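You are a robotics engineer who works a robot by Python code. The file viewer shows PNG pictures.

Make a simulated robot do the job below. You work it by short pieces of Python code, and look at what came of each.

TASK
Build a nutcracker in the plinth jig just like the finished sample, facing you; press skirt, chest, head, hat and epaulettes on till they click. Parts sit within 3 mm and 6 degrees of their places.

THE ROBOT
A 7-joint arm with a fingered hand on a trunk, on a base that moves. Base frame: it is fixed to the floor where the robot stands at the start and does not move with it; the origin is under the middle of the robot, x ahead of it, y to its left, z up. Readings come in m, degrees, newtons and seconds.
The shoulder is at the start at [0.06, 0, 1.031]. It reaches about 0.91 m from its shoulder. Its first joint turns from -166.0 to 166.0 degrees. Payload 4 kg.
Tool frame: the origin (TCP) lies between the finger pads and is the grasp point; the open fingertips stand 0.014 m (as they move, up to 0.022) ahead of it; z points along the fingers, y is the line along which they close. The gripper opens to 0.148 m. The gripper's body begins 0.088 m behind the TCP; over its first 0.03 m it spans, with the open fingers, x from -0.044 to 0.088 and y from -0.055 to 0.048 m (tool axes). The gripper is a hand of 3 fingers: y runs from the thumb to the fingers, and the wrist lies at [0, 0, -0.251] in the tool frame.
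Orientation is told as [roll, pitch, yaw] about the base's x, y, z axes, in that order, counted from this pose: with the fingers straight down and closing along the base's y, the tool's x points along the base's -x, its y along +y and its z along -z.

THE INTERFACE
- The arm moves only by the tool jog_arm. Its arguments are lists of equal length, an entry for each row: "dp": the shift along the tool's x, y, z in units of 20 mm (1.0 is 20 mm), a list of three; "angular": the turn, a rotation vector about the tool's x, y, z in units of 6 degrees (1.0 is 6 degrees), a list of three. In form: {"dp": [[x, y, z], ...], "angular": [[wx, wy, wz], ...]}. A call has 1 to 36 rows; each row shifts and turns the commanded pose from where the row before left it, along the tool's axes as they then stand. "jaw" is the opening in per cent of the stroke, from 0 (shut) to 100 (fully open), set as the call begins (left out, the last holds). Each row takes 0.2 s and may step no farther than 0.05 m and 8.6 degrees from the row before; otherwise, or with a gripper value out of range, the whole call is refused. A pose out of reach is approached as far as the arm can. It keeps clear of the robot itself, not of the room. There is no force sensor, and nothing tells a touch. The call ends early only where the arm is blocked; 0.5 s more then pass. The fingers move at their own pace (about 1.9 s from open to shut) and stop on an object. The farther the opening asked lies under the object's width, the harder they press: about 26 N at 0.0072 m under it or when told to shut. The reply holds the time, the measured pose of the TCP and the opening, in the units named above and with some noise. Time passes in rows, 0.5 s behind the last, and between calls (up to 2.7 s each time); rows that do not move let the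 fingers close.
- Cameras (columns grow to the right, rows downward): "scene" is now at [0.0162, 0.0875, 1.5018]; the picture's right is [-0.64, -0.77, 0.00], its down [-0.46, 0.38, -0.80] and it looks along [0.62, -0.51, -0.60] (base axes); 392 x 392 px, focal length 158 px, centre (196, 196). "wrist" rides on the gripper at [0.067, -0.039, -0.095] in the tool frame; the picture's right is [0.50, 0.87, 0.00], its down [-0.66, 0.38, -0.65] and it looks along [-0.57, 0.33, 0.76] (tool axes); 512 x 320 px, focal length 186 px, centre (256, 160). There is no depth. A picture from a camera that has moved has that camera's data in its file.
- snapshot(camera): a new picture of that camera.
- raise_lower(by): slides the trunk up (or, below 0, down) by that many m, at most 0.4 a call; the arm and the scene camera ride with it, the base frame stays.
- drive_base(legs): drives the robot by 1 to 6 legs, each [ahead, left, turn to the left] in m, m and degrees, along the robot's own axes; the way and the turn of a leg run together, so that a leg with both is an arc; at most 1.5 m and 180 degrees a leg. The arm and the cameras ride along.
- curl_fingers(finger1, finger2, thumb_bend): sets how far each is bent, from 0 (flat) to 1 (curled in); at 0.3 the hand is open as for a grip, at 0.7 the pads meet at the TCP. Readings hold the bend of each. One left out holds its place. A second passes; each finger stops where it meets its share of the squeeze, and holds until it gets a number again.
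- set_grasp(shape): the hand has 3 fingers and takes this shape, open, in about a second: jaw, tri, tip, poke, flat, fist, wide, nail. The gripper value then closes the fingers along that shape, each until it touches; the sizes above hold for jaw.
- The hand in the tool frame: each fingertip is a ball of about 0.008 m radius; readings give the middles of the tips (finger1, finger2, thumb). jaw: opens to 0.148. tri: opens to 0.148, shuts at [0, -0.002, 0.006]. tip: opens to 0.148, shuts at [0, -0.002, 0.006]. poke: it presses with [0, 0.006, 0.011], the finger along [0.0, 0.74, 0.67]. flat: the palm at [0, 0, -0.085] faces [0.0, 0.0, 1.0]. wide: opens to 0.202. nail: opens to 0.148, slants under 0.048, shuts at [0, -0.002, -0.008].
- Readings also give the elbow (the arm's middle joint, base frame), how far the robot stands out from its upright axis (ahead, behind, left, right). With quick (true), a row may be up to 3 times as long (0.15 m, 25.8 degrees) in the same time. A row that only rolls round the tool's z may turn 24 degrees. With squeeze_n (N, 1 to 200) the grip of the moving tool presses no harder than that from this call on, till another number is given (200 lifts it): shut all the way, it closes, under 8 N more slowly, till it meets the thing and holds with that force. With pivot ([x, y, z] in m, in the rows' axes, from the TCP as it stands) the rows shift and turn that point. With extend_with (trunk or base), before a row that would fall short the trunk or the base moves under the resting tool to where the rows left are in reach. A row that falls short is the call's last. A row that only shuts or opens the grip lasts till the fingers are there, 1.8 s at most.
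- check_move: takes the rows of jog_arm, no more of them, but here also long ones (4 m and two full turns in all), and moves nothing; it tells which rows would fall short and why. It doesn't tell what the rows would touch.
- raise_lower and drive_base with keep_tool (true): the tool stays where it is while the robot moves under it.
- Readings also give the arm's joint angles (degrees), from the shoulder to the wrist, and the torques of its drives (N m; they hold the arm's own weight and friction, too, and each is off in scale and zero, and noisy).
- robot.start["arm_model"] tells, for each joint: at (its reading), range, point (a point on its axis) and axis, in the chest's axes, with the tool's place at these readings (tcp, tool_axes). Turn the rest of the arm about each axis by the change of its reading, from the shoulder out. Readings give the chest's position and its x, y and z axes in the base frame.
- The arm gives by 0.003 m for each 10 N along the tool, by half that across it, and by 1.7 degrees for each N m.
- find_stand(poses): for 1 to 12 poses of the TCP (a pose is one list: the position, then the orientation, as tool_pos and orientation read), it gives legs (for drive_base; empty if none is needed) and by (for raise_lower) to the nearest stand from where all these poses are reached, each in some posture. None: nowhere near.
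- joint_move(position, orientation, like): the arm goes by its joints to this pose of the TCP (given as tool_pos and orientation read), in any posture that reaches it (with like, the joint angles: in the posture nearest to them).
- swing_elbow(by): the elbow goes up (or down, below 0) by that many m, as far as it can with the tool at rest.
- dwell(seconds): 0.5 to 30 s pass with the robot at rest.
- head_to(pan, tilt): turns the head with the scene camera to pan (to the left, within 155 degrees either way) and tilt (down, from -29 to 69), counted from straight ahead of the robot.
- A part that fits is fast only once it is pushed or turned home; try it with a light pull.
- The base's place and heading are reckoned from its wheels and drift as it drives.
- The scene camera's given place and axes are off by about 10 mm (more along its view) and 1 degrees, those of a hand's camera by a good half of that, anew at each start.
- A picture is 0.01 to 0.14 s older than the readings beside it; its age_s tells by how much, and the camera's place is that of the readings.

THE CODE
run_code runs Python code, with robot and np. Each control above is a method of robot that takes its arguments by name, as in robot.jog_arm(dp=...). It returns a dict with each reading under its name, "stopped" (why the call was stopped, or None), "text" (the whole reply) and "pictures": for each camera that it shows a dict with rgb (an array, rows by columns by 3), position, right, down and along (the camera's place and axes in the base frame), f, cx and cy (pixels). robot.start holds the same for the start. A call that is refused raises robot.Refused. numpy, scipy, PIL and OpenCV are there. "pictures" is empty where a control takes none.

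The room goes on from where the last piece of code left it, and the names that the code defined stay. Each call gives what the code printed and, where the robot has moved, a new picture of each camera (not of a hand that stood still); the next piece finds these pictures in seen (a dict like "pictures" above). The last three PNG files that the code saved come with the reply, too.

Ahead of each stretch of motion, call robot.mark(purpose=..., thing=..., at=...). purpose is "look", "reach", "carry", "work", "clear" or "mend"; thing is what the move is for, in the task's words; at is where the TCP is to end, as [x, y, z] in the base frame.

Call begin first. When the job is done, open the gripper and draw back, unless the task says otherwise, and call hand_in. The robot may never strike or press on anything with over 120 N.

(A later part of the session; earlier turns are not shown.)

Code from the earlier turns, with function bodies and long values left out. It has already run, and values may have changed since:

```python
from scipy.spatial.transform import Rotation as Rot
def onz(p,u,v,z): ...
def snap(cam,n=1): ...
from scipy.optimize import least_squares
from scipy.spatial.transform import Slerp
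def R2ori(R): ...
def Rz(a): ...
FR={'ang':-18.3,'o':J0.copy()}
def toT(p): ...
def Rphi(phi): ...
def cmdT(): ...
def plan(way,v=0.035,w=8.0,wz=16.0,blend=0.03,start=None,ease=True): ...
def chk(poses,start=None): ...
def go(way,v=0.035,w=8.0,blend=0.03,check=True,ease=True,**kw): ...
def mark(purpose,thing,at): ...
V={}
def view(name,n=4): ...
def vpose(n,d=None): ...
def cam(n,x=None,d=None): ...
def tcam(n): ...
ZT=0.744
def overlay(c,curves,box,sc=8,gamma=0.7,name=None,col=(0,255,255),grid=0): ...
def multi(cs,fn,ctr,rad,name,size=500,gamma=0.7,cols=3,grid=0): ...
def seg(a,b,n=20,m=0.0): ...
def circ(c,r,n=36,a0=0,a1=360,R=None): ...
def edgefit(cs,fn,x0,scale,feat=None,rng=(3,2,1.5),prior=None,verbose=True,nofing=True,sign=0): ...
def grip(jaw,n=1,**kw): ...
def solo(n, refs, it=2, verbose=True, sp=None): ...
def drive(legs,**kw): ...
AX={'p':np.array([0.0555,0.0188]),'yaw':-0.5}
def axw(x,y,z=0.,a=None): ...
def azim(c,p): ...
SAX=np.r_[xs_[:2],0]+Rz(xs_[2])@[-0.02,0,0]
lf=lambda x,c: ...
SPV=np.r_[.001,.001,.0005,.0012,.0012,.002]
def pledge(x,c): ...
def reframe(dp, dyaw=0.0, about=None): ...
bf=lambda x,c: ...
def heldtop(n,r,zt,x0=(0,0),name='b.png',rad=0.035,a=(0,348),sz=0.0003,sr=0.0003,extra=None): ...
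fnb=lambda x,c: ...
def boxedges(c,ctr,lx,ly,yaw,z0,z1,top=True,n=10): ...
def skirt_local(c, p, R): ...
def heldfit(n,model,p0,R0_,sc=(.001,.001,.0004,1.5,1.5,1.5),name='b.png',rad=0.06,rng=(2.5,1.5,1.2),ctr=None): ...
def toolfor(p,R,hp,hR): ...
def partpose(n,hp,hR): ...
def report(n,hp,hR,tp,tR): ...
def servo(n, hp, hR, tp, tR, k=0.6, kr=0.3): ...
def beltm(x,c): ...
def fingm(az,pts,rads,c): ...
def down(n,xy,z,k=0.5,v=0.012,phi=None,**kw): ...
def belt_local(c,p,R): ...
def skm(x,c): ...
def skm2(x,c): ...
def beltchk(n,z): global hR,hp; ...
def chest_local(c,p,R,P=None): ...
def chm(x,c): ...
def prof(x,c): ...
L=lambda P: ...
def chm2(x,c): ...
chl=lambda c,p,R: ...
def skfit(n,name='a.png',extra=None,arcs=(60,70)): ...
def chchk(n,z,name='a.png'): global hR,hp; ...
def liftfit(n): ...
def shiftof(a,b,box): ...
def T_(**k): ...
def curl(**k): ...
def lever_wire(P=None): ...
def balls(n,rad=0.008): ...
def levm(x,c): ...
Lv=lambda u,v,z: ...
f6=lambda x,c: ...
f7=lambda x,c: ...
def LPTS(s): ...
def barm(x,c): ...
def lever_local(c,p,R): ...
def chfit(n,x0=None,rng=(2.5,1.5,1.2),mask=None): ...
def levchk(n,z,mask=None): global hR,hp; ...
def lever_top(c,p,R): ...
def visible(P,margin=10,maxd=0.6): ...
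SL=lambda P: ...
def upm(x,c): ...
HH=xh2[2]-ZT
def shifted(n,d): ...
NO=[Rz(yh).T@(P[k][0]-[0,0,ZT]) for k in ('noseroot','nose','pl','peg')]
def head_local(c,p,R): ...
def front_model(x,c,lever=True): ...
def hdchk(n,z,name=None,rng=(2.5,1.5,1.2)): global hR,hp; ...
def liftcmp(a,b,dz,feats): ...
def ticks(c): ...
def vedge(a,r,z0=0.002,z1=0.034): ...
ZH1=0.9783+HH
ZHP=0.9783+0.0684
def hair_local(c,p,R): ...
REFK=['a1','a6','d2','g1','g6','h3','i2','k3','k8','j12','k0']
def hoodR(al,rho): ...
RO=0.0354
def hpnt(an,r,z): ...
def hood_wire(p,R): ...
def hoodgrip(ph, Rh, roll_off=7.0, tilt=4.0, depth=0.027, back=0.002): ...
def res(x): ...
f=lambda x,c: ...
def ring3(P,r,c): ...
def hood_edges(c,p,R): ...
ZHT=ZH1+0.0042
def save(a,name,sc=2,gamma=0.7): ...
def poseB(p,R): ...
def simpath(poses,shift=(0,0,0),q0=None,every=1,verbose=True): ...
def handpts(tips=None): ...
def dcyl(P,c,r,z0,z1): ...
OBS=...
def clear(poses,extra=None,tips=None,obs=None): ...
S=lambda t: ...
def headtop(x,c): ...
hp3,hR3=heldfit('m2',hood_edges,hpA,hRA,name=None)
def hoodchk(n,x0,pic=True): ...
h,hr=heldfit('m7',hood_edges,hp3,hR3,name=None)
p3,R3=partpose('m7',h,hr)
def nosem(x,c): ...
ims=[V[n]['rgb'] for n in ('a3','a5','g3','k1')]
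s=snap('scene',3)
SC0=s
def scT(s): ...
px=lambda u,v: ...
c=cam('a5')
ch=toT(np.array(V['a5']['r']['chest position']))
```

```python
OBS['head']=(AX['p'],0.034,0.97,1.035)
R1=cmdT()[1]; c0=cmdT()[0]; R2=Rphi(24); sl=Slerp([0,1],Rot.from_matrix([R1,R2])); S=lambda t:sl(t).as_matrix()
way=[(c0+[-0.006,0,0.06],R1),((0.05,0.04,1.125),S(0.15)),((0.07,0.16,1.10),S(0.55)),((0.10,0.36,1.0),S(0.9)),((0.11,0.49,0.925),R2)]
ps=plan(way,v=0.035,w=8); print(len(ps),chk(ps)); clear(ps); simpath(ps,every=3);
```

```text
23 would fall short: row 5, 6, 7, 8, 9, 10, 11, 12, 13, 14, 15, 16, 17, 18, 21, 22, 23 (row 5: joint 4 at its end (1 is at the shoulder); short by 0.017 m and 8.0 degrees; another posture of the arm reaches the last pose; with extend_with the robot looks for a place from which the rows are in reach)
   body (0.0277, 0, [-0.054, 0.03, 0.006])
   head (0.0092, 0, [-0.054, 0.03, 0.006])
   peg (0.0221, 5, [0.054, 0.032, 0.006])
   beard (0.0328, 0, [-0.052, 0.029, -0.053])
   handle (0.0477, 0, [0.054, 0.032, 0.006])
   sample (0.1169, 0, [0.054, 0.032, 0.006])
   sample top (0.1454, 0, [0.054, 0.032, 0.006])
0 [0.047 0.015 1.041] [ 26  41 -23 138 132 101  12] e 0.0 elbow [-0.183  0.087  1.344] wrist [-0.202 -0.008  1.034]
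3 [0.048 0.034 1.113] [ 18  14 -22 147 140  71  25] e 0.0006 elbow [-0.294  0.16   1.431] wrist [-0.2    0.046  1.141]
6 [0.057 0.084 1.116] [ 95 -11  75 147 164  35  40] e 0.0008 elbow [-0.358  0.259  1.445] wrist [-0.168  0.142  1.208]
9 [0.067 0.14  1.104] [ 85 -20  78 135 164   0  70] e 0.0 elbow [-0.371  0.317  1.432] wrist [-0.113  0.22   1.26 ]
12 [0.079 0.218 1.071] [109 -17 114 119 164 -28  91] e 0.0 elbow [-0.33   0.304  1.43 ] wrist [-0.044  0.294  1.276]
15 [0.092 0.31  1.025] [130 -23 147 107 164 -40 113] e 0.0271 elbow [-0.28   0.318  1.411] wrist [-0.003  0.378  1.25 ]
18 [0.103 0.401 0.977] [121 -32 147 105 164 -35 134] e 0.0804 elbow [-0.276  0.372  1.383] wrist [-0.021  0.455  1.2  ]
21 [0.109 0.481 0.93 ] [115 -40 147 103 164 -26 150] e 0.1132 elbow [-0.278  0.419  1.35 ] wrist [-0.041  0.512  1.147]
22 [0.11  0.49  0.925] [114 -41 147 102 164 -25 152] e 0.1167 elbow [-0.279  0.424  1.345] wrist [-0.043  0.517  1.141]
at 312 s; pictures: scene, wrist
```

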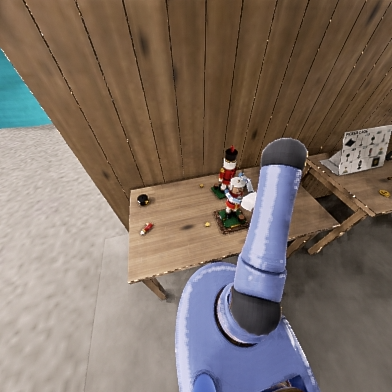

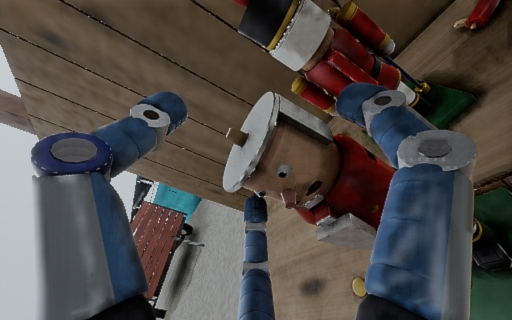

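```python
sl=Slerp([0,1],Rot.from_matrix([R1,Rphi(-70)])); S=lambda t:sl(t).as_matrix()
way=[(c0+[-0.003,0.002,0.065],R1),((0.048,0.05,1.125),S(0.15)),((0.055,0.14,1.12),S(0.5)),((0.075,0.28,1.06),S(1.0)),((0.11,0.49,0.925),R2)]
ps=plan(way,v=0.035,w=8); print(len(ps),chk(ps)); clear(ps); simpath(ps,every=4);
```

```text
37 every row is in reach
   body (0.0278, 0, [-0.054, 0.03, 0.006])
   head (0.0096, 0, [-0.054, 0.03, 0.006])
   peg (0.0384, 0, [-0.0, -0.054, 0.006])
   beard (0.0327, 0, [-0.052, 0.029, -0.053])
   handle (0.0467, 0, [0.054, 0.032, 0.006])
   sample (0.1158, 0, [0.054, 0.032, 0.006])
   sample top (0.1165, 9, [0.068, 0.04, -0.012])
0 [0.048 0.015 1.041] [ 26  41 -23 138 133 101  12] e 0.0 elbow [-0.182  0.089  1.344] wrist [-0.201 -0.008  1.034]
4 [0.048 0.044 1.118] [ 22  26 -31 134 112  91  12] e 0.0 elbow [-0.243  0.126  1.402] wrist [-0.188 -0.04   1.128]
8 [0.051 0.09  1.123] [ 18  23 -33 122  91  87   5] e 0.0 elbow [-0.252  0.142  1.411] wrist [-0.138 -0.062  1.184]
12 [0.055 0.138 1.119] [ 10  20 -31 111  71  80   2] e 0.0 elbow [-0.261  0.164  1.419] wrist [-0.069 -0.036  1.25 ]
16 [0.062 0.19  1.099] [  1  19 -26 103  50  72   2] e 0.0 elbow [-0.259  0.191  1.421] wrist [0.003 0.045 1.295]
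20 [0.069 0.241 1.077] [-10  20 -19  95  25  67   8] e 0.0 elbow [-0.249  0.223  1.416] wrist [0.056 0.171 1.317]
24 [0.078 0.298 1.048] [-20  25 -12  90   6  65   8] e 0.0 elbow [-0.229  0.261  1.401] wrist [0.078 0.298 1.299]
28 [0.09  0.368 1.004] [-22  33  -5  86   3  61 -14] e 0.0 elbow [-0.2    0.284  1.377] wrist [0.09  0.368 1.254]
32 [0.101 0.438 0.959] [-23  42   2  78  -2  60 -35] e 0.0 elbow [-0.168  0.309  1.34 ] wrist [0.101 0.438 1.209]
36 [0.11  0.49  0.925] [-24  50   9  69  -8  61 -51] e 0.0 elbow [-0.143  0.329  1.301] wrist [0.11  0.49  1.176]
at 312 s; pictures: scene, wrist
```

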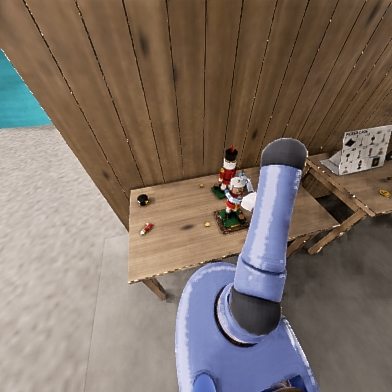

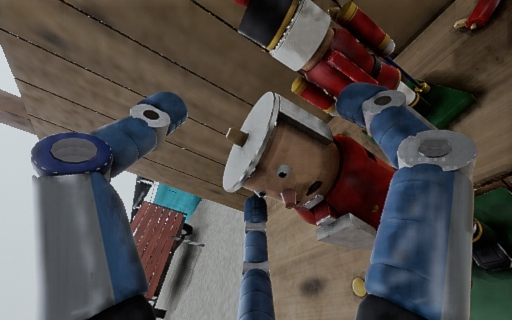

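```python
mark('reach','hat',[0.33,0.53,0.79])
go(way,v=0.035,w=8,jaw=74)
view('n0'); save(V['n0']['rgb'],'a.png',2)
REFL=['k0','k1','l0','g1','g2','d0','e0','f0']
solo('n0',REFL,it=2,sp=SPV*2)
```

```text
t 320.0 T [0.1076 0.4967 0.9292] rpy [ 0.4 -0.2 -5.8] phi 24.2 err mm [-2.4  6.7  4.2] deg [ 0.38 -0.24  0.23] w 0.107 stop None
  q [-28.5, 49.5, 1.7, 69.4, -1.1, 60.7, -54.2] tau [-0.37, -26.2, 0.04, -6.13, 0.0, -0.05, -0.01] bend [0.41, 0.4, 0.42]
n0 mount [ 0.0663 -0.0386 -0.0949] [-37.04 -21.16  57.17] | vs cmd [ 0.0696 -0.0331 -0.0986] [-37.53 -21.06  56.99]
n0 matches [('k0', 52), ('k1', 23), ('l0', 15), ('g1', 43), ('g2', 24), ('d0', 41), ('e0', 44), ('f0', 65)] d [ 0.04 -1.34 -0.88] [-0.18  0.11 -0.12] rms 0.44 pose [0.108  0.4955 0.9282]
at 320 s; pictures: scene, wrist, a.png
```

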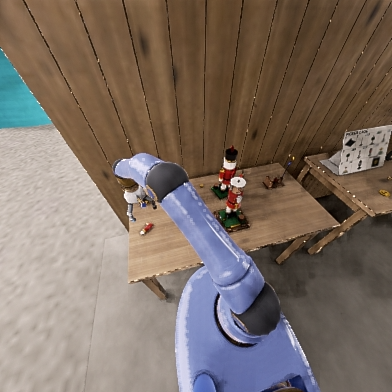

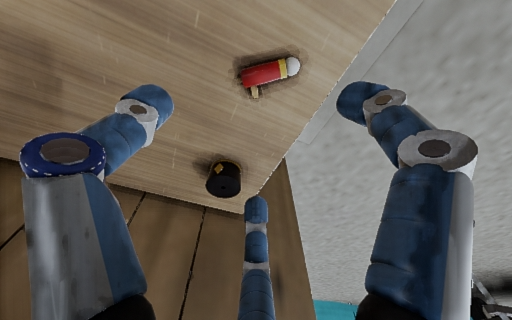

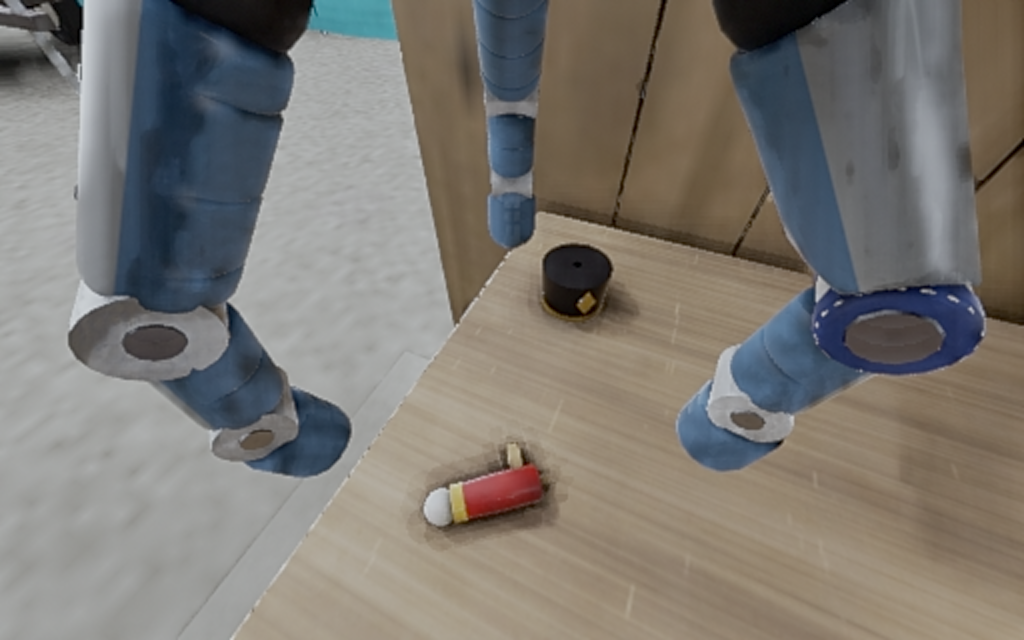

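```python
c=cam('n0'); print(onz(c,577/2,264/2,0.793), 'wall foot',onz(c,620/2,229/2,ZT),onz(c,800/2,276/2,ZT),'corner',onz(c,537/2,212/2,ZT))
H0=onz(c,577/2,264/2,0.793); vs=[n for z,n in visible(H0)][:6]; print(visible(H0))
multi(vs,None,H0-[0,0,0.025],0.06,'a.png',size=450,gamma=0.5)
print(visible(np.r_[SAX[:2],1.06])[:12])
```

```text
[0.3107 0.5193 0.793 ] wall foot [0.4583 0.5017 0.7423] [0.4495 0.2985 0.7423] corner [0.4527 0.6127 0.7423]
[(0.137, 'e2'), (0.283, 'b2'), (0.297, 'b1'), (0.305, 'e0'), (0.352, 'n0'), (0.368, 'f0'), (0.408, 'i5'), (0.409, 'i8'), (0.41, 'i6'), (0.411, 'i4'), (0.411, 'i7'), (0.432, 'i3'), (0.443, 'i2'), (0.469, 'k6'), (0.469, 'k8'), (0.473, 'k7'), (0.475, 'k5'), (0.483, 'k4'), (0.486, 'k3'), (0.543, 'g11'), (0.543, 'g8'), (0.543, 'g9'), (0.545, 'g7'), (0.546, 'g10'), (0.553, 'g6'), (0.556, 'g5')]
[(0.162, 'l3'), (0.162, 'l4'), (0.211, 'k6'), (0.211, 'k8'), (0.215, 'k7'), (0.217, 'k5'), (0.227, 'k4'), (0.227, 'm5'), (0.228, 'm4'), (0.23, 'k3'), (0.23, 'm3'), (0.234, 'm2')]
at 320 s; pictures: a.png
```

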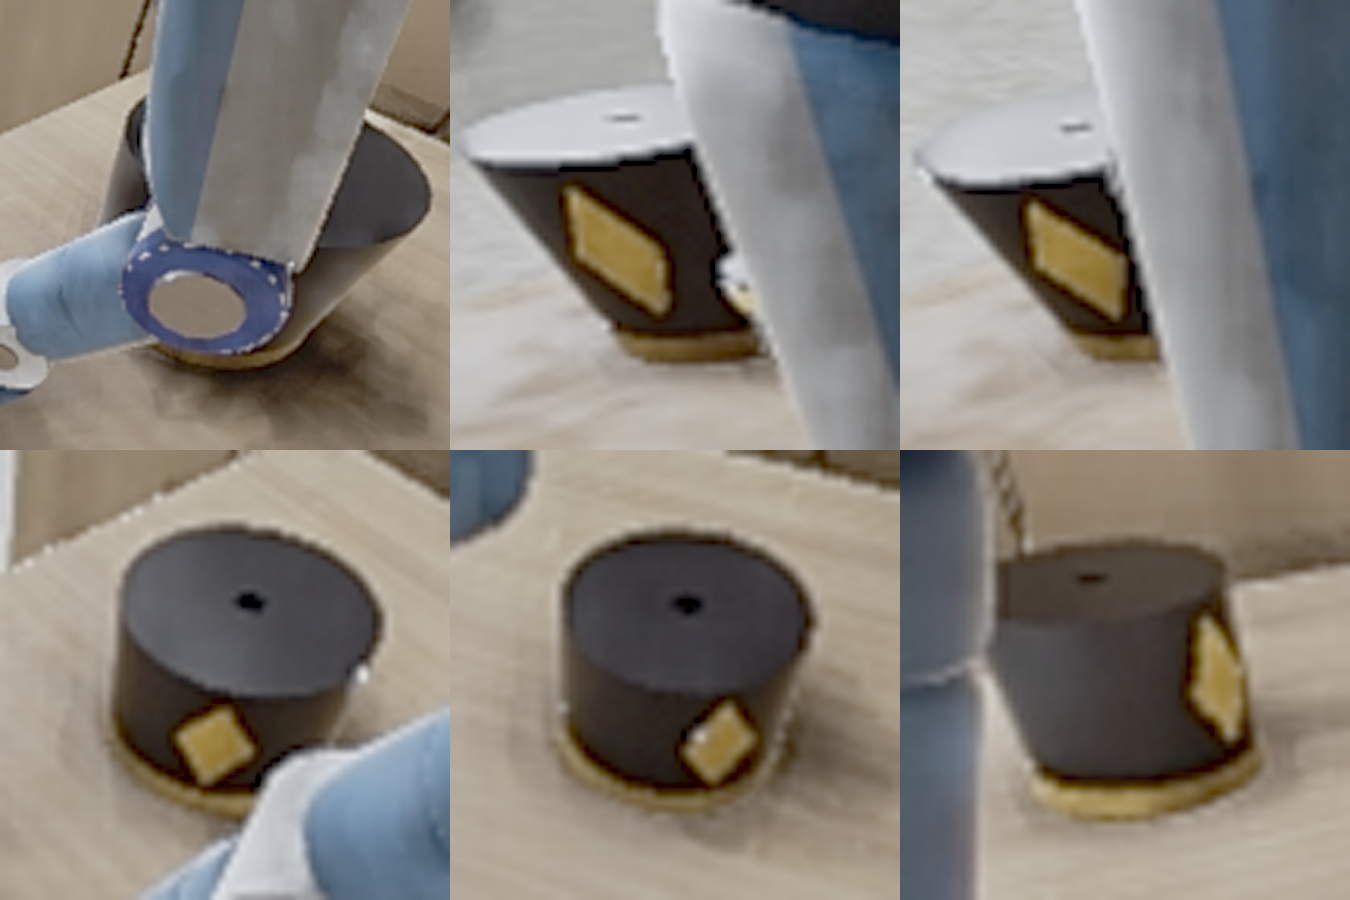

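```python
def hat_local(c,p,R,g,badge=True,hole=True):
    # origin: bottom centre, x: front. g=(H,rt,rband,hb,rbadge,zb,wb,vb)
    cl={'position':R.T@(c['position']-p)}; a=azim(cl,[0,0]); H,rt,rb,hb,ra,zb,wb,vb=g
    out=[circ([0,0,H],rt,48,0,352),circ([0,0,0],rb,18,a-60,a+60)]
    if hole: out.append(circ([0,0,H],0.0037,10,0,324))
    if badge:
        Q=[np.array([ra,wb,zb]),np.array([ra,0,zb+vb]),np.array([ra,-wb,zb]),np.array([ra,0,zb-vb])]
        out+=[seg(Q[i],Q[(i+1)%4],6,0.15) for i in range(4)]
    return [q@R.T+p for q in out]
fn=lambda x,c:hat_local(c,np.r_[x[:2],ZT],Rz(x[2]),x[3:])
x0=np.r_[0.3107,0.5193,218,0.050,0.0326,0.033,0.005,0.034,0.030,0.0125,0.014]
vs=['e0','n0']
xh=edgefit(vs,fn,x0,[.003,.003,8,.002,.001,.001,.001,.001,.003,.002,.002],rng=(3,2,1.5,1.2))
multi(['e0','n0','f0','b2','b1','e2'],lambda c:fn(xh,c),H0-[0,0,0.025],0.055,'a.png',size=450,gamma=0.5)
```

```text
fit [  0.3131   0.5196 215.8712   0.0483   0.0332   0.0319   0.005    0.0337   0.0296   0.0102   0.0147] sd [0.0004 0.0002 0.4111 0.0004 0.0001 0.0005 0.001  0.0007 0.0007 0.0004 0.0006] rms 0.49
at 320 s; pictures: a.png
```

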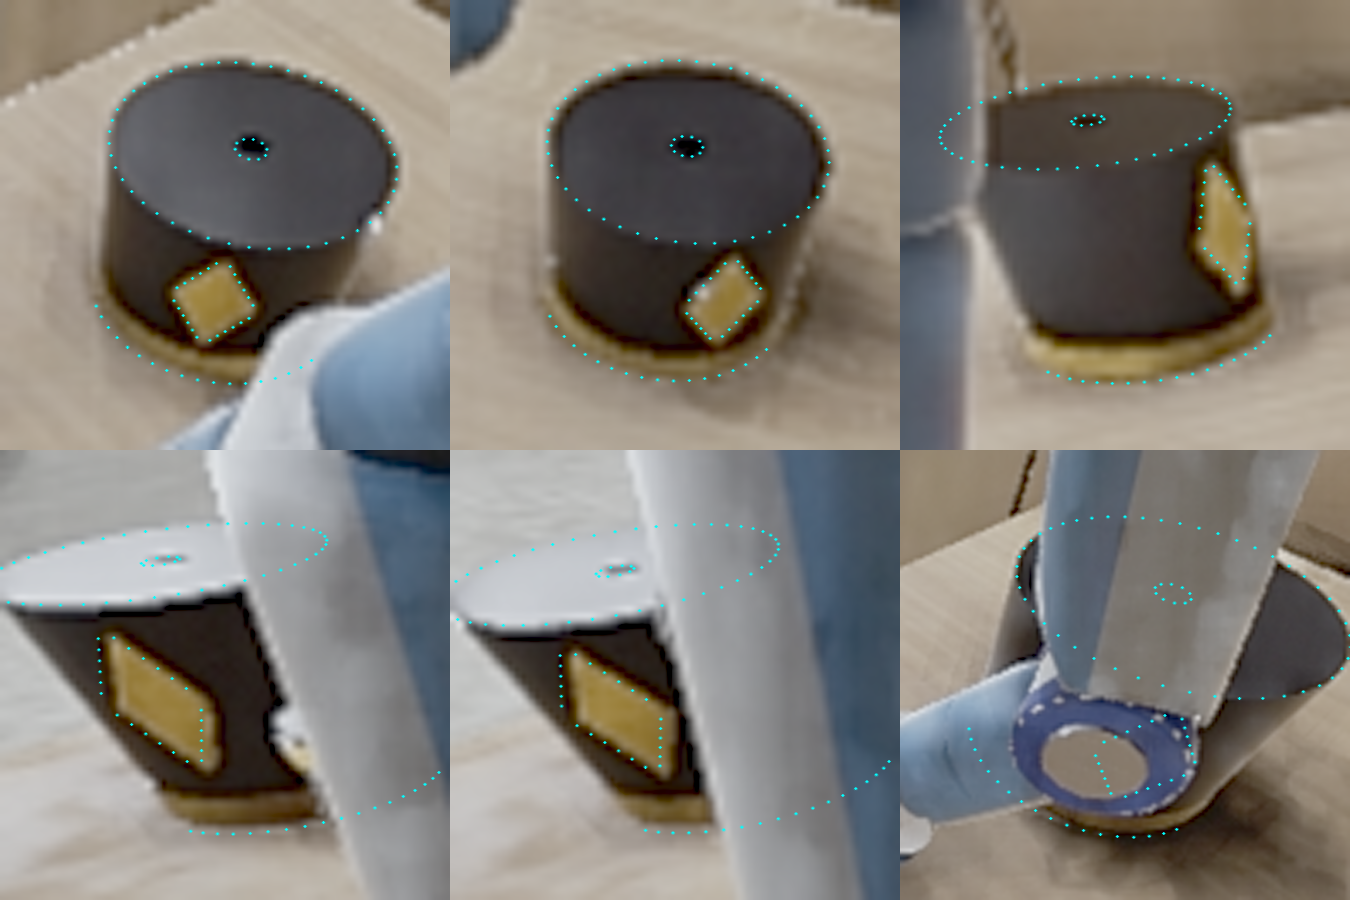

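```python
drive([[0.18,0,0]])
view('n1'); save(V['n1']['rgb'],'a.png',2)
solo('n1',REFL+['n0','e1','e2'],it=3,sp=np.r_[.01,.01,.001,.002,.002,.02])
```

```text
t 321.9 T [0.2802 0.5034 0.9296] rpy [ 0.4 -0.1 -5.2] phi 24.8 err mm [-1.9  7.2  3.5] deg [ 0.39 -0.14  0.21] w 0.107 stop None
  q [-28.5, 49.4, 1.7, 69.4, -1.1, 60.7, -54.2] tau [-0.2, -25.75, -0.14, -6.07, -0.13, -0.08, 0.0] bend [0.41, 0.4, 0.42]
  chest [-0.2837  0.2099  1.1132] heading 0.62
n1 mount [ 0.0673 -0.0375 -0.0944] [-37.15 -21.37  57.31] | vs cmd [ 0.0699 -0.0314 -0.0975] [-37.59 -21.19  57.18]
n1 matches [('k0', 45), ('k1', 9), ('g1', 8), ('g2', 3), ('d0', 30), ('e0', 28), ('f0', 22), ('n0', 32), ('e1', 20), ('e2', 18)] d [ 1.02 -4.82 -0.67] [ 0.01  0.09 -0.13] rms 0.48 pose [0.2813 0.4993 0.9286]
at 322 s; pictures: scene, wrist, a.png
```

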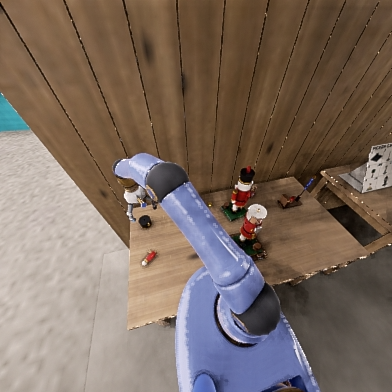

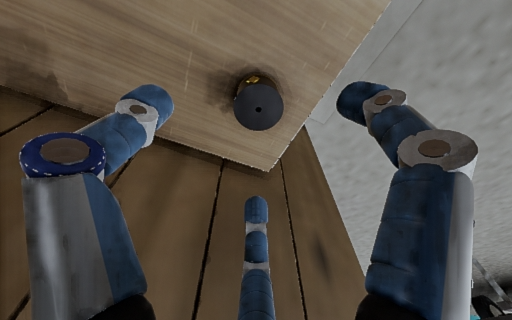

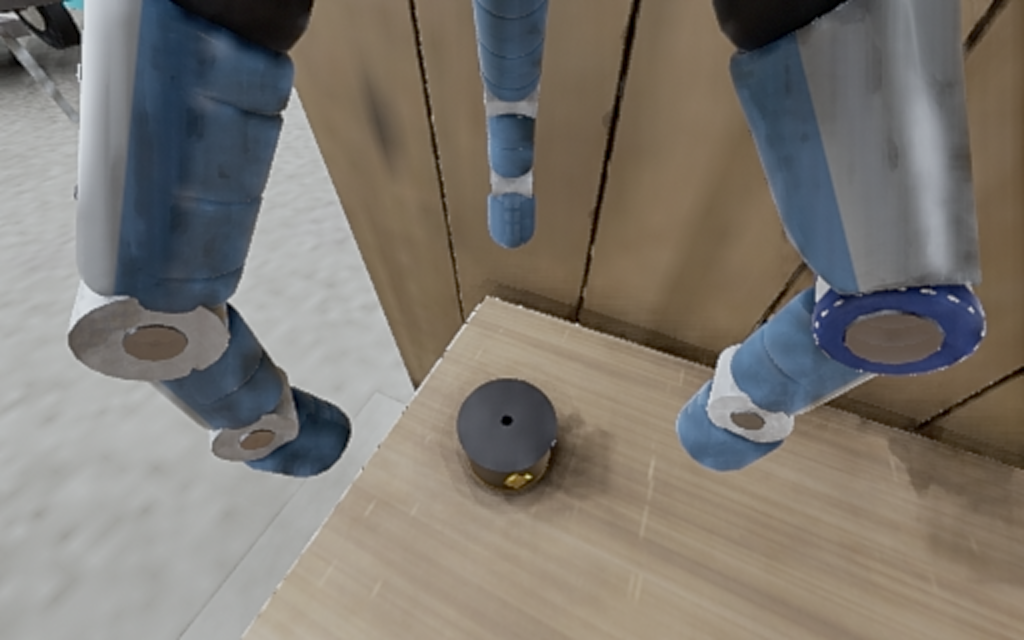

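```python
reframe(np.array([0.001,-0.0035]),0.0)
xh=edgefit(['e0','n0','n1'],fn,xh,[.003,.003,3,.002,.001,.001,.001,.001,.003,.002,.002],rng=(2,1.5,1.2))
GH=xh[3:].copy()
mark('reach','hat',[xh[0],xh[1],ZT+0.033])
e=np.array([-0.0012,0.003,0.002])
way=[(np.r_[xh[:2],0.86]-e,36),(np.r_[xh[:2],0.805]-e,36)]
go(way,v=0.03,w=6,blend=0.02)
view('n2'); solo('n2',['n1','n0','e0','e1','e2','k0'],sp=SPV*2)
c=cam('n2'); x_=edgefit([c],lambda x,c:fn(np.r_[x,GH],c),xh[:3],[.002,.002,3]); multi([c],lambda c:fn(np.r_[x_,GH],c),np.r_[xh[:2],0.78],0.07,'a.png',size=800,gamma=0.5)
print(x_[:2]-vpose('n2')[0][:2])
```

```text
fit [  0.3136   0.5197 215.6424   0.0478   0.0334   0.0307   0.005    0.0335   0.029    0.0102   0.0146] sd [0.0002 0.0001 0.3248 0.0003 0.0001 0.0003 0.001  0.0003 0.0004 0.0004 0.0005] rms 0.5
t 323.5 T [0.3131 0.5253 0.8049] rpy [ 0.4 -0.2  6.3] phi 36.3 err mm [-1.7  8.6  1.9] deg [ 0.42 -0.16  0.33] w 0.107 stop None
  q [-28.2, 69.4, 4.2, 52.7, -4.3, 57.6, -63.7] tau [-0.08, -29.1, 0.12, -6.01, -0.06, -0.03, 0.0] bend [0.41, 0.4, 0.42]
n2 mount [ 0.0656 -0.0386 -0.0953] [-37.01 -21.41  57.41] | vs cmd [ 0.0665 -0.0309 -0.0967] [-37.52 -21.27  57.14]
n2 matches [('n1', 12), ('n0', 14), ('e0', 5), ('e1', 5), ('k0', 10)] d [-0.58 -0.43  0.29] [-0.01  0.1  -0.14] rms 0.52 pose [0.3133 0.525  0.8053]
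fit [  0.3137   0.5194 216.6073] sd [0.0001 0.0001 0.3059] rms 0.72
[ 0.0004 -0.0056]
at 324 s; pictures: scene, wrist, a.png
```

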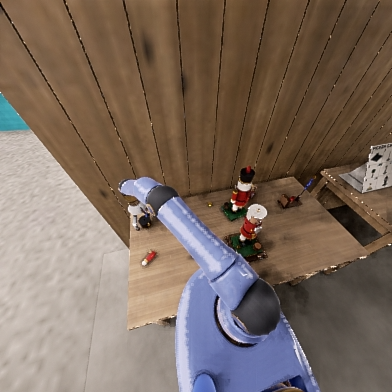

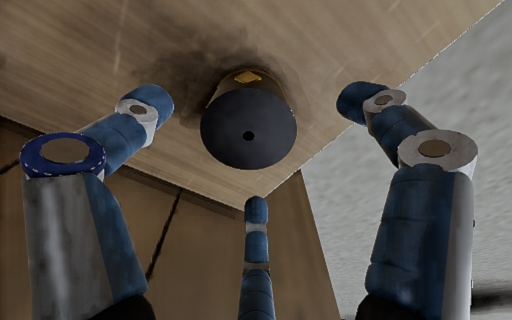

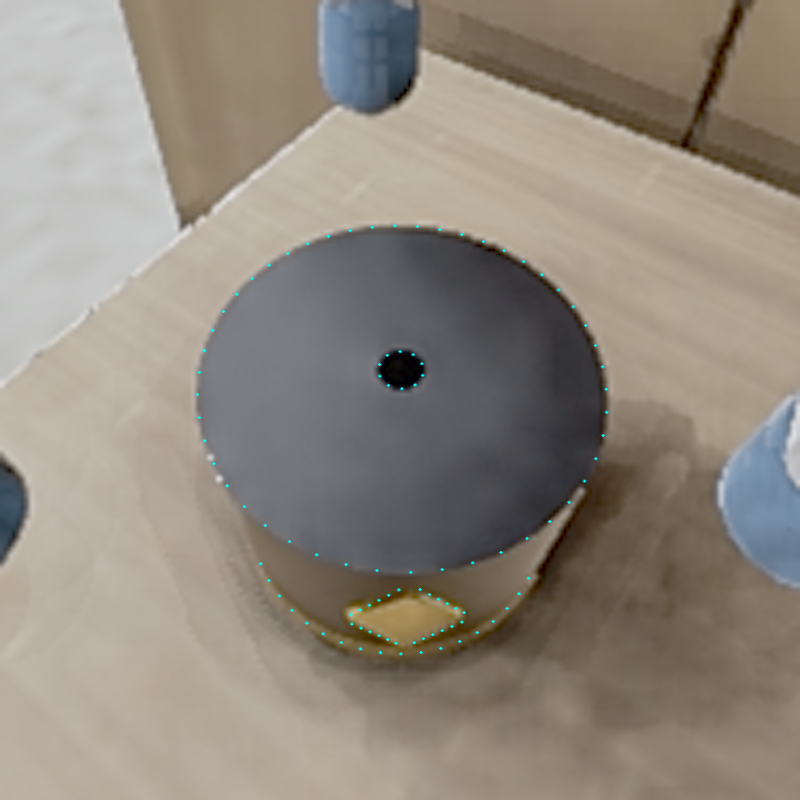

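```python
c0=cmdT()[0]
go([(c0+[0.0004,-0.0058,-0.010],None),(c0+[0.0004,-0.0058,-0.0295],None)],v=0.012,blend=0.004)
view('n3'); solo('n3',['n1','n2','n0','e0','e1','k0'],sp=SPV*2)
c=cam('n3'); x_=edgefit([c],lambda x,c:fn(np.r_[x,GH],c),xh[:3],[.002,.002,3]); multi([c],lambda c:fn(np.r_[x_,GH],c),np.r_[xh[:2],0.78],0.07,'a.png',size=800,gamma=0.5)
print(x_[:2]-vpose('n3')[0][:2])
```

```text
t 324.8 T [0.3147 0.5205 0.7764] rpy [ 0.4 -0.2  6.3] phi 36.3 err mm [-0.5  9.6  2.9] deg [ 0.42 -0.16  0.33] w 0.107 stop None
  q [-27.7, 72.7, 4.2, 51.5, -4.5, 55.6, -64.2] tau [-0.22, -29.33, 0.17, -5.78, -0.05, -0.03, -0.02] bend [0.41, 0.4, 0.42]
n3 mount [ 0.0661 -0.0385 -0.095 ] [-37.08 -21.33  57.4 ] | vs cmd [ 0.0657 -0.0299 -0.0974] [-37.58 -21.2   57.13]
n3 matches [('n1', 10), ('n2', 14), ('n0', 9), ('e1', 6), ('k0', 7)] d [ 0.09 -1.    0.06] [-0.02 -0.05 -0.18] rms 0.45 pose [0.3153 0.5198 0.7764]
fit [  0.3134   0.5191 215.4949] sd [0.0001 0.0001 0.2185] rms 0.77
[-0.0019 -0.0007]
at 325 s; pictures: scene, wrist, a.png
```

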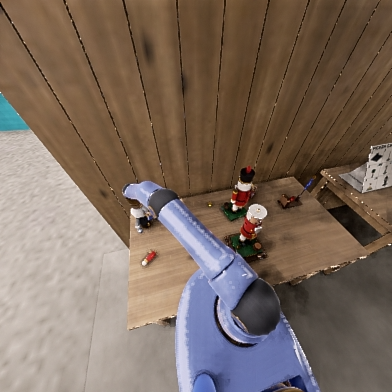

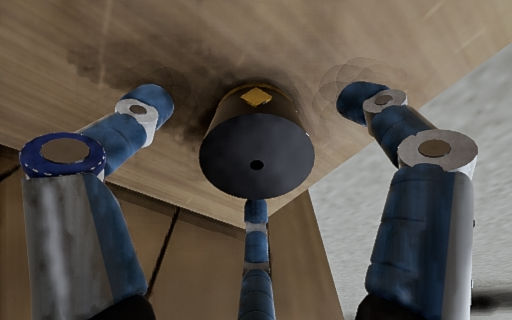

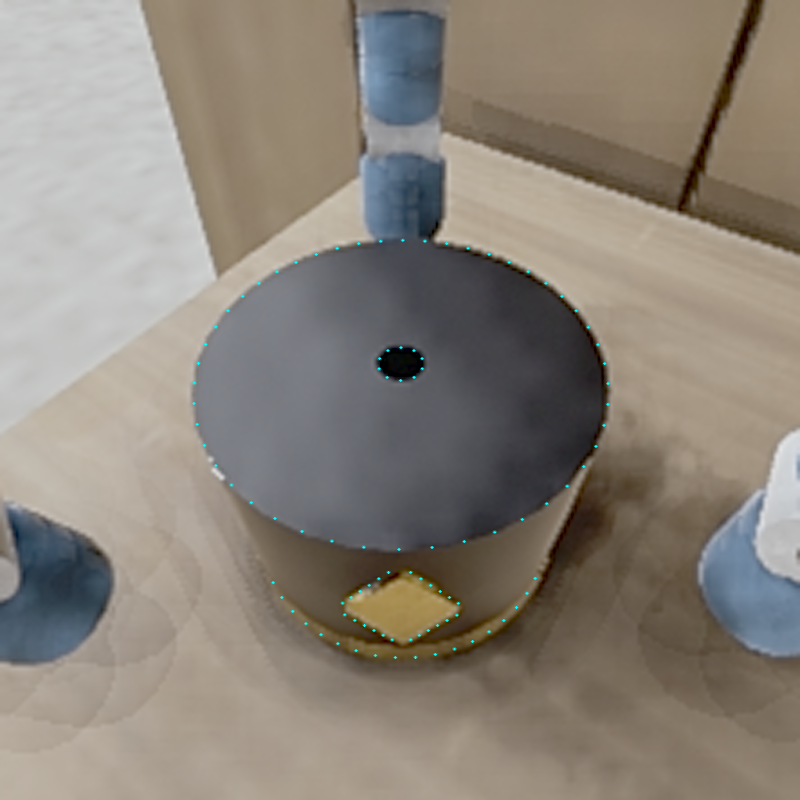

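```python
grip(0,squeeze_n=30)
view('n4')
hpH=vpose('n3')[1].T@(np.r_[x_[:2],ZT]-vpose('n3')[0]); hRH=vpose('n3')[1].T@Rz(x_[2])
hatm=lambda c,p,R:hat_local(c,p,R,GH)
h1,hr1=heldfit('n4',hatm,hpH,hRH,sc=(.002,.002,.001,2,2,2),name='a.png',rad=0.07,rng=(4,2.5,1.5,1.2),ctr=hpH-[0,0,0.03])
print(h1,np.degrees(Rot.from_matrix(hr1@hRH.T).as_rotvec()))
```

```text
t 327.7 T [0.3146 0.5205 0.7762] rpy [ 0.4 -0.2  6.3] phi 36.3 err mm [-0.6  9.6  2.7] deg [ 0.42 -0.16  0.33] w 0.0609 stop None
  q [-27.7, 72.7, 4.2, 51.6, -4.5, 55.5, -64.2] tau [-0.13, -29.56, 0.18, -6.38, -0.06, 0.09, -0.03] bend [0.55, 0.54, 0.53]
  tips [[0.0324, 0.0195, 0.0053], [-0.0322, 0.0188, 0.0044], [0.0001, -0.0379, 0.0048]]
n4 mount [ 0.0662 -0.0385 -0.0949] [-37.08 -21.33  57.4 ] | vs cmd [ 0.0659 -0.0299 -0.0971] [-37.58 -21.2   57.13]
fit [ 0.0012 -0.0011  0.0327 -0.4142  0.3109 -0.2562] sd [0.0001 0.0001 0.0001 0.2049 0.1685 0.216 ] rms 0.64
[ 0.0012 -0.0011  0.0327] [-0.4142  0.3109 -0.2562]
at 328 s; pictures: scene, wrist, a.png
```

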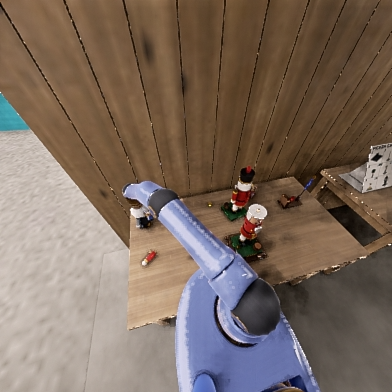

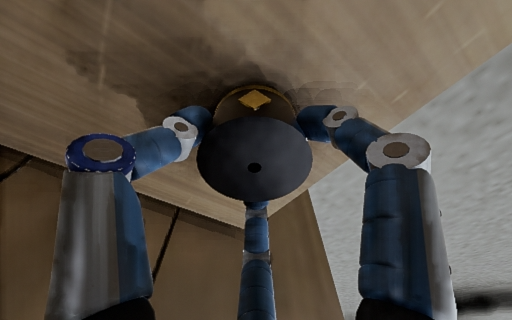

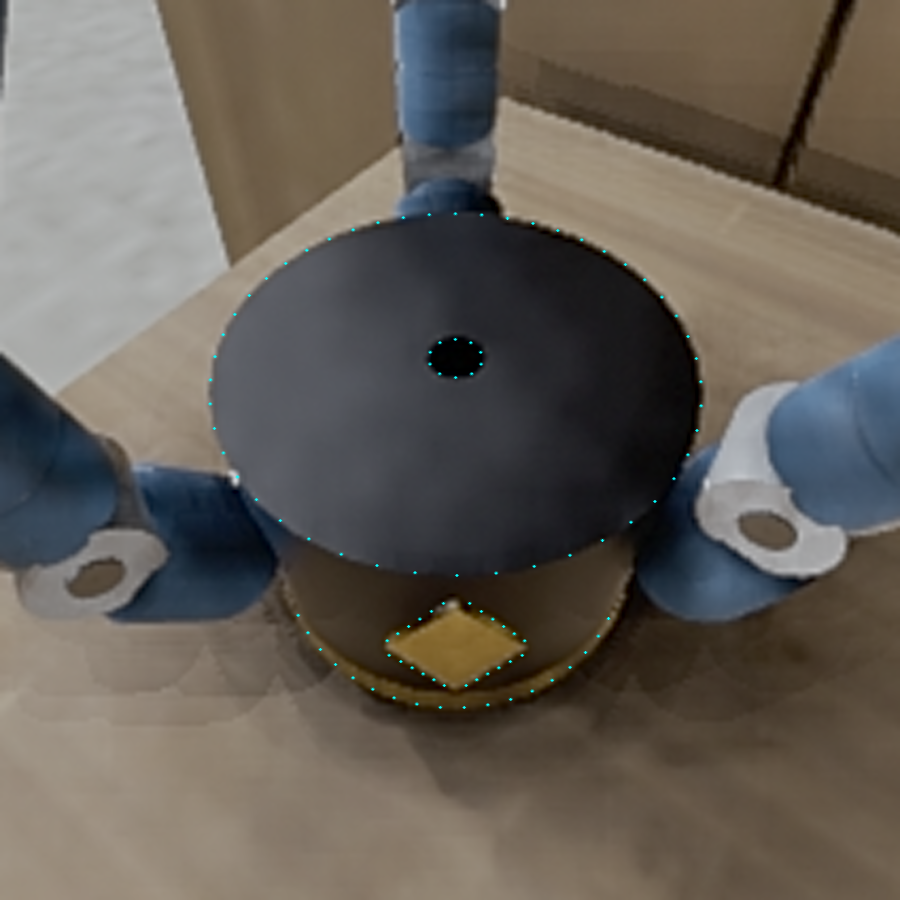

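```python
tR=Rz(180+AX['yaw']); tpH=np.r_[AX['p'],ZHT]
pd,Rd=toolfor(np.r_[AX['p'],ZHP+0.016],tR,h1,hr1); print(pd,R2ori(Rd))
mark('carry','hat',pd-[0,0,0.028])
c0=cmdT()[0]
way=[(c0+[-0.003,-0.003,0.06],None),((0.20,0.32,1.05),Rphi(20)),((0.075,0.06,1.115),Rd),(pd,Rd)]
ps=plan(way,v=0.035,w=6); t=np.radians(np.arange(0,360,30)); HWh=np.c_[0.032*np.cos(t),0.032*np.sin(t),0*t+0.033,0*t]; clear(ps,HWh)
go(way,v=0.035,w=6)
view('n5'); solo('n5',REFK,sp=SPV*2)
h2,hr2=heldfit('n5',hatm,h1,hr1,sc=(.001,.001,.001,1,1,1),name=None)
c=cam('n5'); p_,R_=partpose('n5',h2,hr2)
overlay(c,hatm(c,p_,R_)+[circ(axw(0,0,ZHT),RO,50),circ(axw(0,0,ZHP),0.0031,10)]+front_model(np.r_[AX['p'],AX['yaw']],c),(156,110,356,320),5,name='a.png');
```

```text
[0.0584 0.0176 1.0954] [  0.0139  -0.5933 -28.9378]
   body (0.0841, 21, [0.032, 0.0, 0.033])
   head (0.0271, 21, [0.032, 0.0, 0.033])
   peg (0.0255, 20, [-0.0, -0.032, 0.033])
   beard (0.0721, 21, [0.028, -0.016, 0.033])
   handle (0.0727, 21, [-0.028, 0.016, 0.033])
   sample (0.1169, 21, [-0.028, 0.016, 0.033])
   sample top (0.0918, 21, [-0.05, 0.029, -0.035])
t 332.6 T [0.0567 0.0208 1.0921] rpy [  0.7  -0.6 -28.7] phi 1.3 err mm [-1.6  3.2 -3.3] deg [ 0.6  -0.34  0.27] w 0.0606 stop None
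  q [13.1, -1.9, -21.2, 117.5, 0.0, 63.9, -95.0] tau [-0.4, -9.76, 0.19, -6.86, -0.16, -0.02, -0.01] bend [0.55, 0.54, 0.53]
n5 mount [ 0.0669 -0.0371 -0.0969] [-36.94 -21.29  57.37] | vs cmd [ 0.0697 -0.0366 -0.0931] [-37.6  -20.87  57.28]
n5 matches [('a1', 61), ('a6', 30), ('d2', 40), ('g1', 48), ('g6', 28), ('h3', 61), ('i2', 127), ('k3', 143), ('k8', 125), ('j12', 68), ('k0', 46)] d [-1.96  0.45 -0.56] [ 0.02  0.06 -0.33] rms 0.13 pose [0.0552 0.022  1.0924]
fit [ 0.0005 -0.0017  0.0323  0.2957 -0.2073  0.0829] sd [0.0001 0.0001 0.0001 0.2137 0.1879 0.2239] rms 0.67
at 333 s; pictures: scene, wrist, a.png
```

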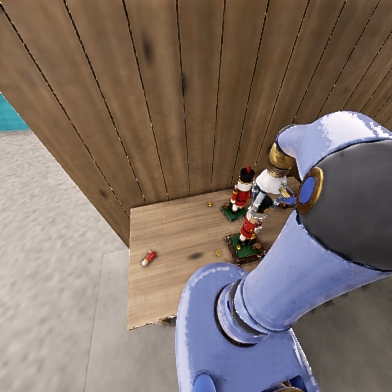

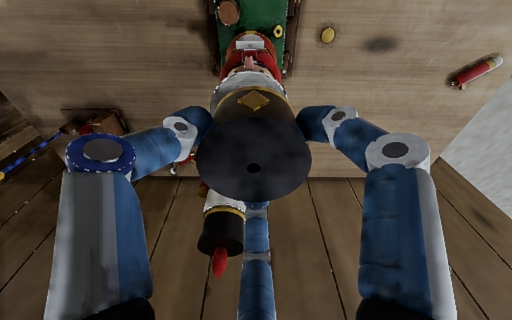

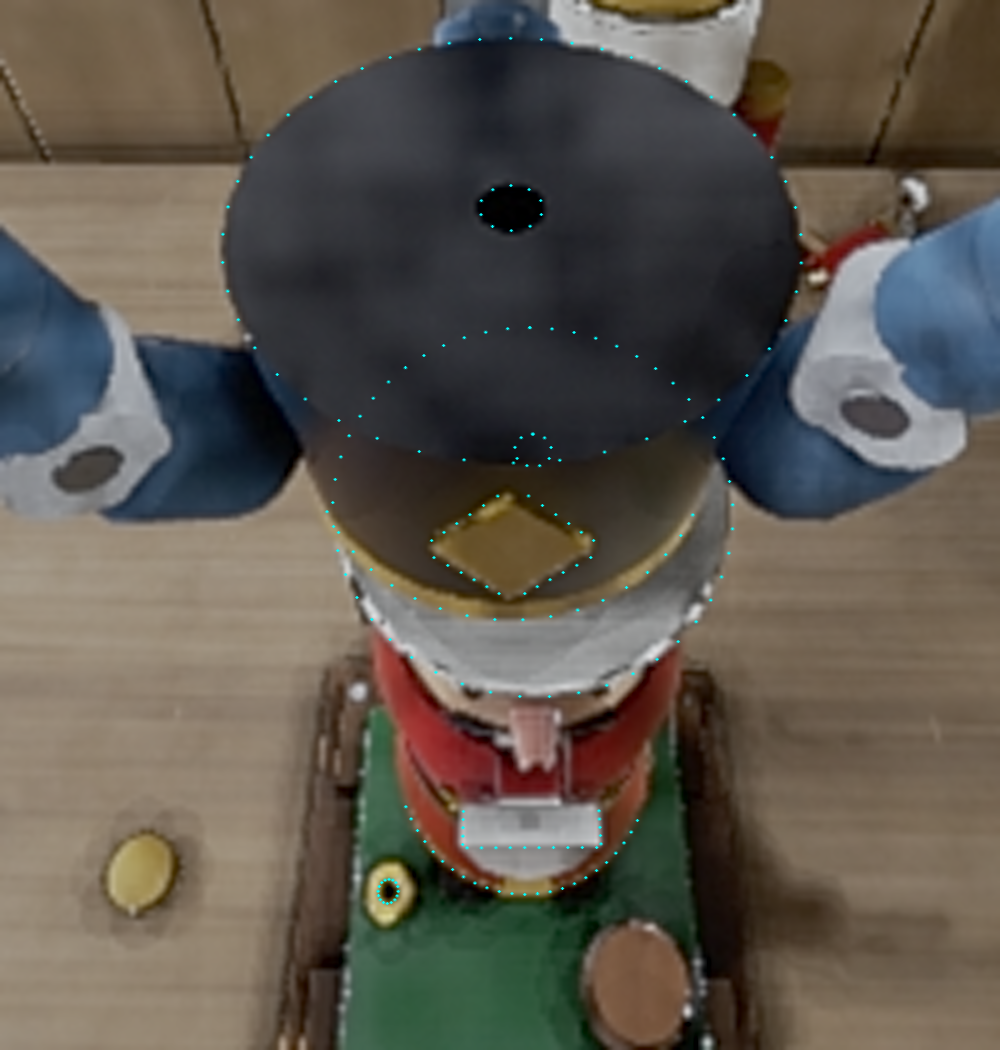

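```python
xh2=edgefit(['e0','n0','n1','n2','n3'],fn,np.r_[xh[:3],GH],[.003,.003,3,.002,.001,.001,.001,.001,.003,.002,.002],rng=(2,1.5,1.2))
GH=xh2[3:].copy()
for n in('n4','n5'):
    h,hr=heldfit(n,hatm,h2,hr2,sc=(.001,.001,.001,1,1,1),name=None); T=np.array(V[n]['r']['fingertips'])
    o=least_squares(lambda z:np.linalg.norm(T[:,:2]-z[:2],axis=1)-z[2],[0,0,0.04]); print(n,h,'tips',o.x,'grip centre by fit',h+hr@[0,0,0.028])
print('n3 table-based',vpose('n3')[1].T@(np.r_[xh2[:2],ZT]-vpose('n3')[0]))
def hairtop(x,c): return [circ([x[0],x[1],ZHT+x[2]],RO,40,120,270)]
c=cam('n5'); xa=edgefit([c],hairtop,np.r_[AX['p'],0],(.002,.002,.0005)); print((xa[:2]-AX['p'])*1e3)
xf=edgefit([c],lambda x,c:front_model(x,c),np.r_[AX['p'],AX['yaw']],(.002,.002,1)); print((xf[:2]-AX['p'])*1e3)
report('n5',h,hr,tpH,tR)
```

```text
fit [  0.3137   0.5195 216.0539   0.0475   0.0337   0.0297   0.005    0.0333   0.0282   0.0102   0.0149] sd [0.0001 0.0001 0.1675 0.0002 0.0001 0.0002 0.001  0.0002 0.0004 0.0002 0.0003] rms 0.56
fit [ 0.0003 -0.0005  0.0331 -0.6179 -0.2739 -0.0619] sd [0.0001 0.0001 0.0001 0.1961 0.1641 0.2253] rms 0.58
n4 [ 0.0003 -0.0005  0.0331] tips [ 0.0003 -0.0002  0.0377] grip centre by fit [ 0.0002 -0.0007  0.0051]
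fit [-0.0002 -0.0009  0.0327 -0.6744 -0.2492 -0.1198] sd [0.0001 0.0002 0.0001 0.2387 0.1902 0.2204] rms 0.69
n5 [-0.0002 -0.0009  0.0327] tips [-0.0007 -0.0008  0.0371] grip centre by fit [-0.0002 -0.0011  0.0047]
n3 table-based [ 0.0018 -0.0003  0.0342]
fit [ 0.0574  0.0175 -0.    ] sd [0.0001 0.0001 0.0004] rms 0.79
[0.2729 0.3583]
fit [0.0572 0.0173 0.7195] sd [0.0001 0.0002 0.3064] rms 0.61
[0.0782 0.2046]
part at [0.0554 0.0213 1.0597] need mm [  1.7  -4.2 -25.7] deg [-0.73  0.85  0.03] tips (array([-0.0007, -0.0008]), np.float64(0.03711897503454192))
at 333 s; pictures: none, as the robot has not moved
```

```python
hH=h+[-0.0002,0.0001,0.0003]; hRH=Slerp([0,1],Rot.from_matrix([hr,vpose('n3')[1].T@Rz(xh2[2])]))(0.5).as_matrix()
tpH=np.r_[AX['p']+[0.0002,0.0003],ZHT]
p_,R_=servo('n5',hH,hRH,np.r_[tpH[:2],ZHP+0.003],tR,k=0.1,kr=0.2)
p_[2]=toolfor(np.r_[tpH[:2],ZHP+0.003],tR,hH,hRH)[0][2]-0.0005
go([(p_+[0,0,0.004],R_),(p_,R_)],v=0.005,w=2,blend=0.002)
def hatchk(n,pic=True):
    solo(n,REFK+['n5'],sp=SPV*2)
    h,hr=heldfit(n,hatm,hH,hRH,sc=(.001,.001,.001,1,1,1),name=None)
    c=cam(n); xa=edgefit([c],lambda x,c:[circ([x[0],x[1],ZHT+x[2]],RO,30,125,235)],np.r_[AX['p'],0],(.002,.002,.0003)); xf=edgefit([c],lambda x,c:front_model(x,c),np.r_[AX['p'],AX['yaw']],(.002,.002,1))
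    print('hair off',(xa[:2]-AX['p'])*1e3,'front off',(xf[:2]-AX['p'])*1e3,xf[2],'in hand',np.round((h-hH)*1e3,2),np.round(np.degrees(Rot.from_matrix(hr@hRH.T).as_rotvec()),2))
    p_,R_=partpose(n,h,hr)
    if pic: overlay(c,hatm(c,p_,R_)+[circ(axw(0,0,ZHT),RO,30,125,235)]+front_model(np.r_[AX['p'],AX['yaw']],c),(176,140,336,310),6,name='a.png')
    report(n,h,hr,tpH,tR); return h,hr
view('n6'); hatchk('n6');
```

```text
t 333.9 T [0.0607 0.0187 1.079 ] rpy [  0.   -0.1 -28.7] phi 1.3 err mm [ 0.6  4.3 -3.2] deg [ 0.52 -0.1   0.38] w 0.0602 stop None
  q [13.1, -0.1, -21.2, 118.0, 0.0, 61.9, -95.0] tau [-0.34, -10.5, 0.01, -6.49, -0.13, -0.04, -0.01] bend [0.55, 0.54, 0.53]
n6 mount [ 0.0677 -0.0383 -0.0943] [-36.95 -21.38  57.25] | vs cmd [ 0.0688 -0.0355 -0.091 ] [-37.38 -20.86  57.06]
n6 matches [('a1', 59), ('a6', 28), ('d2', 40), ('g1', 48), ('g6', 30), ('h3', 63), ('i2', 137), ('k3', 158), ('k8', 139), ('j12', 71), ('k0', 41), ('n5', 181)] d [-2.27  0.07  0.96] [ 0.03 -0.03 -0.36] rms 0.12 pose [0.0582 0.0192 1.0796]
fit [-0.0003 -0.0009  0.0327 -0.5376 -0.0456  0.2978] sd [0.0001 0.0002 0.0001 0.2362 0.1829 0.2218] rms 0.62
fit [0.0574 0.0173 0.    ] sd [0.0001 0.0001 0.0003] rms 0.72
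fit [0.0571 0.0172 0.5807] sd [0.0001 0.0002 0.252 ] rms 0.42
hair off [0.3108 0.2315] front off [-0.0383  0.1408] 0.5806746424113114 in hand [ 0.11 -0.13 -0.24] [-0.54 -0.05  0.3 ]
part at [0.0581 0.0182 1.0468] need mm [ -0.8  -0.8 -12.8] deg [-0.46  0.24  0.19] tips (array([-0.0004, -0.001 ]), np.float64(0.03693374508140711))
at 334 s; pictures: scene, wrist, a.png
```

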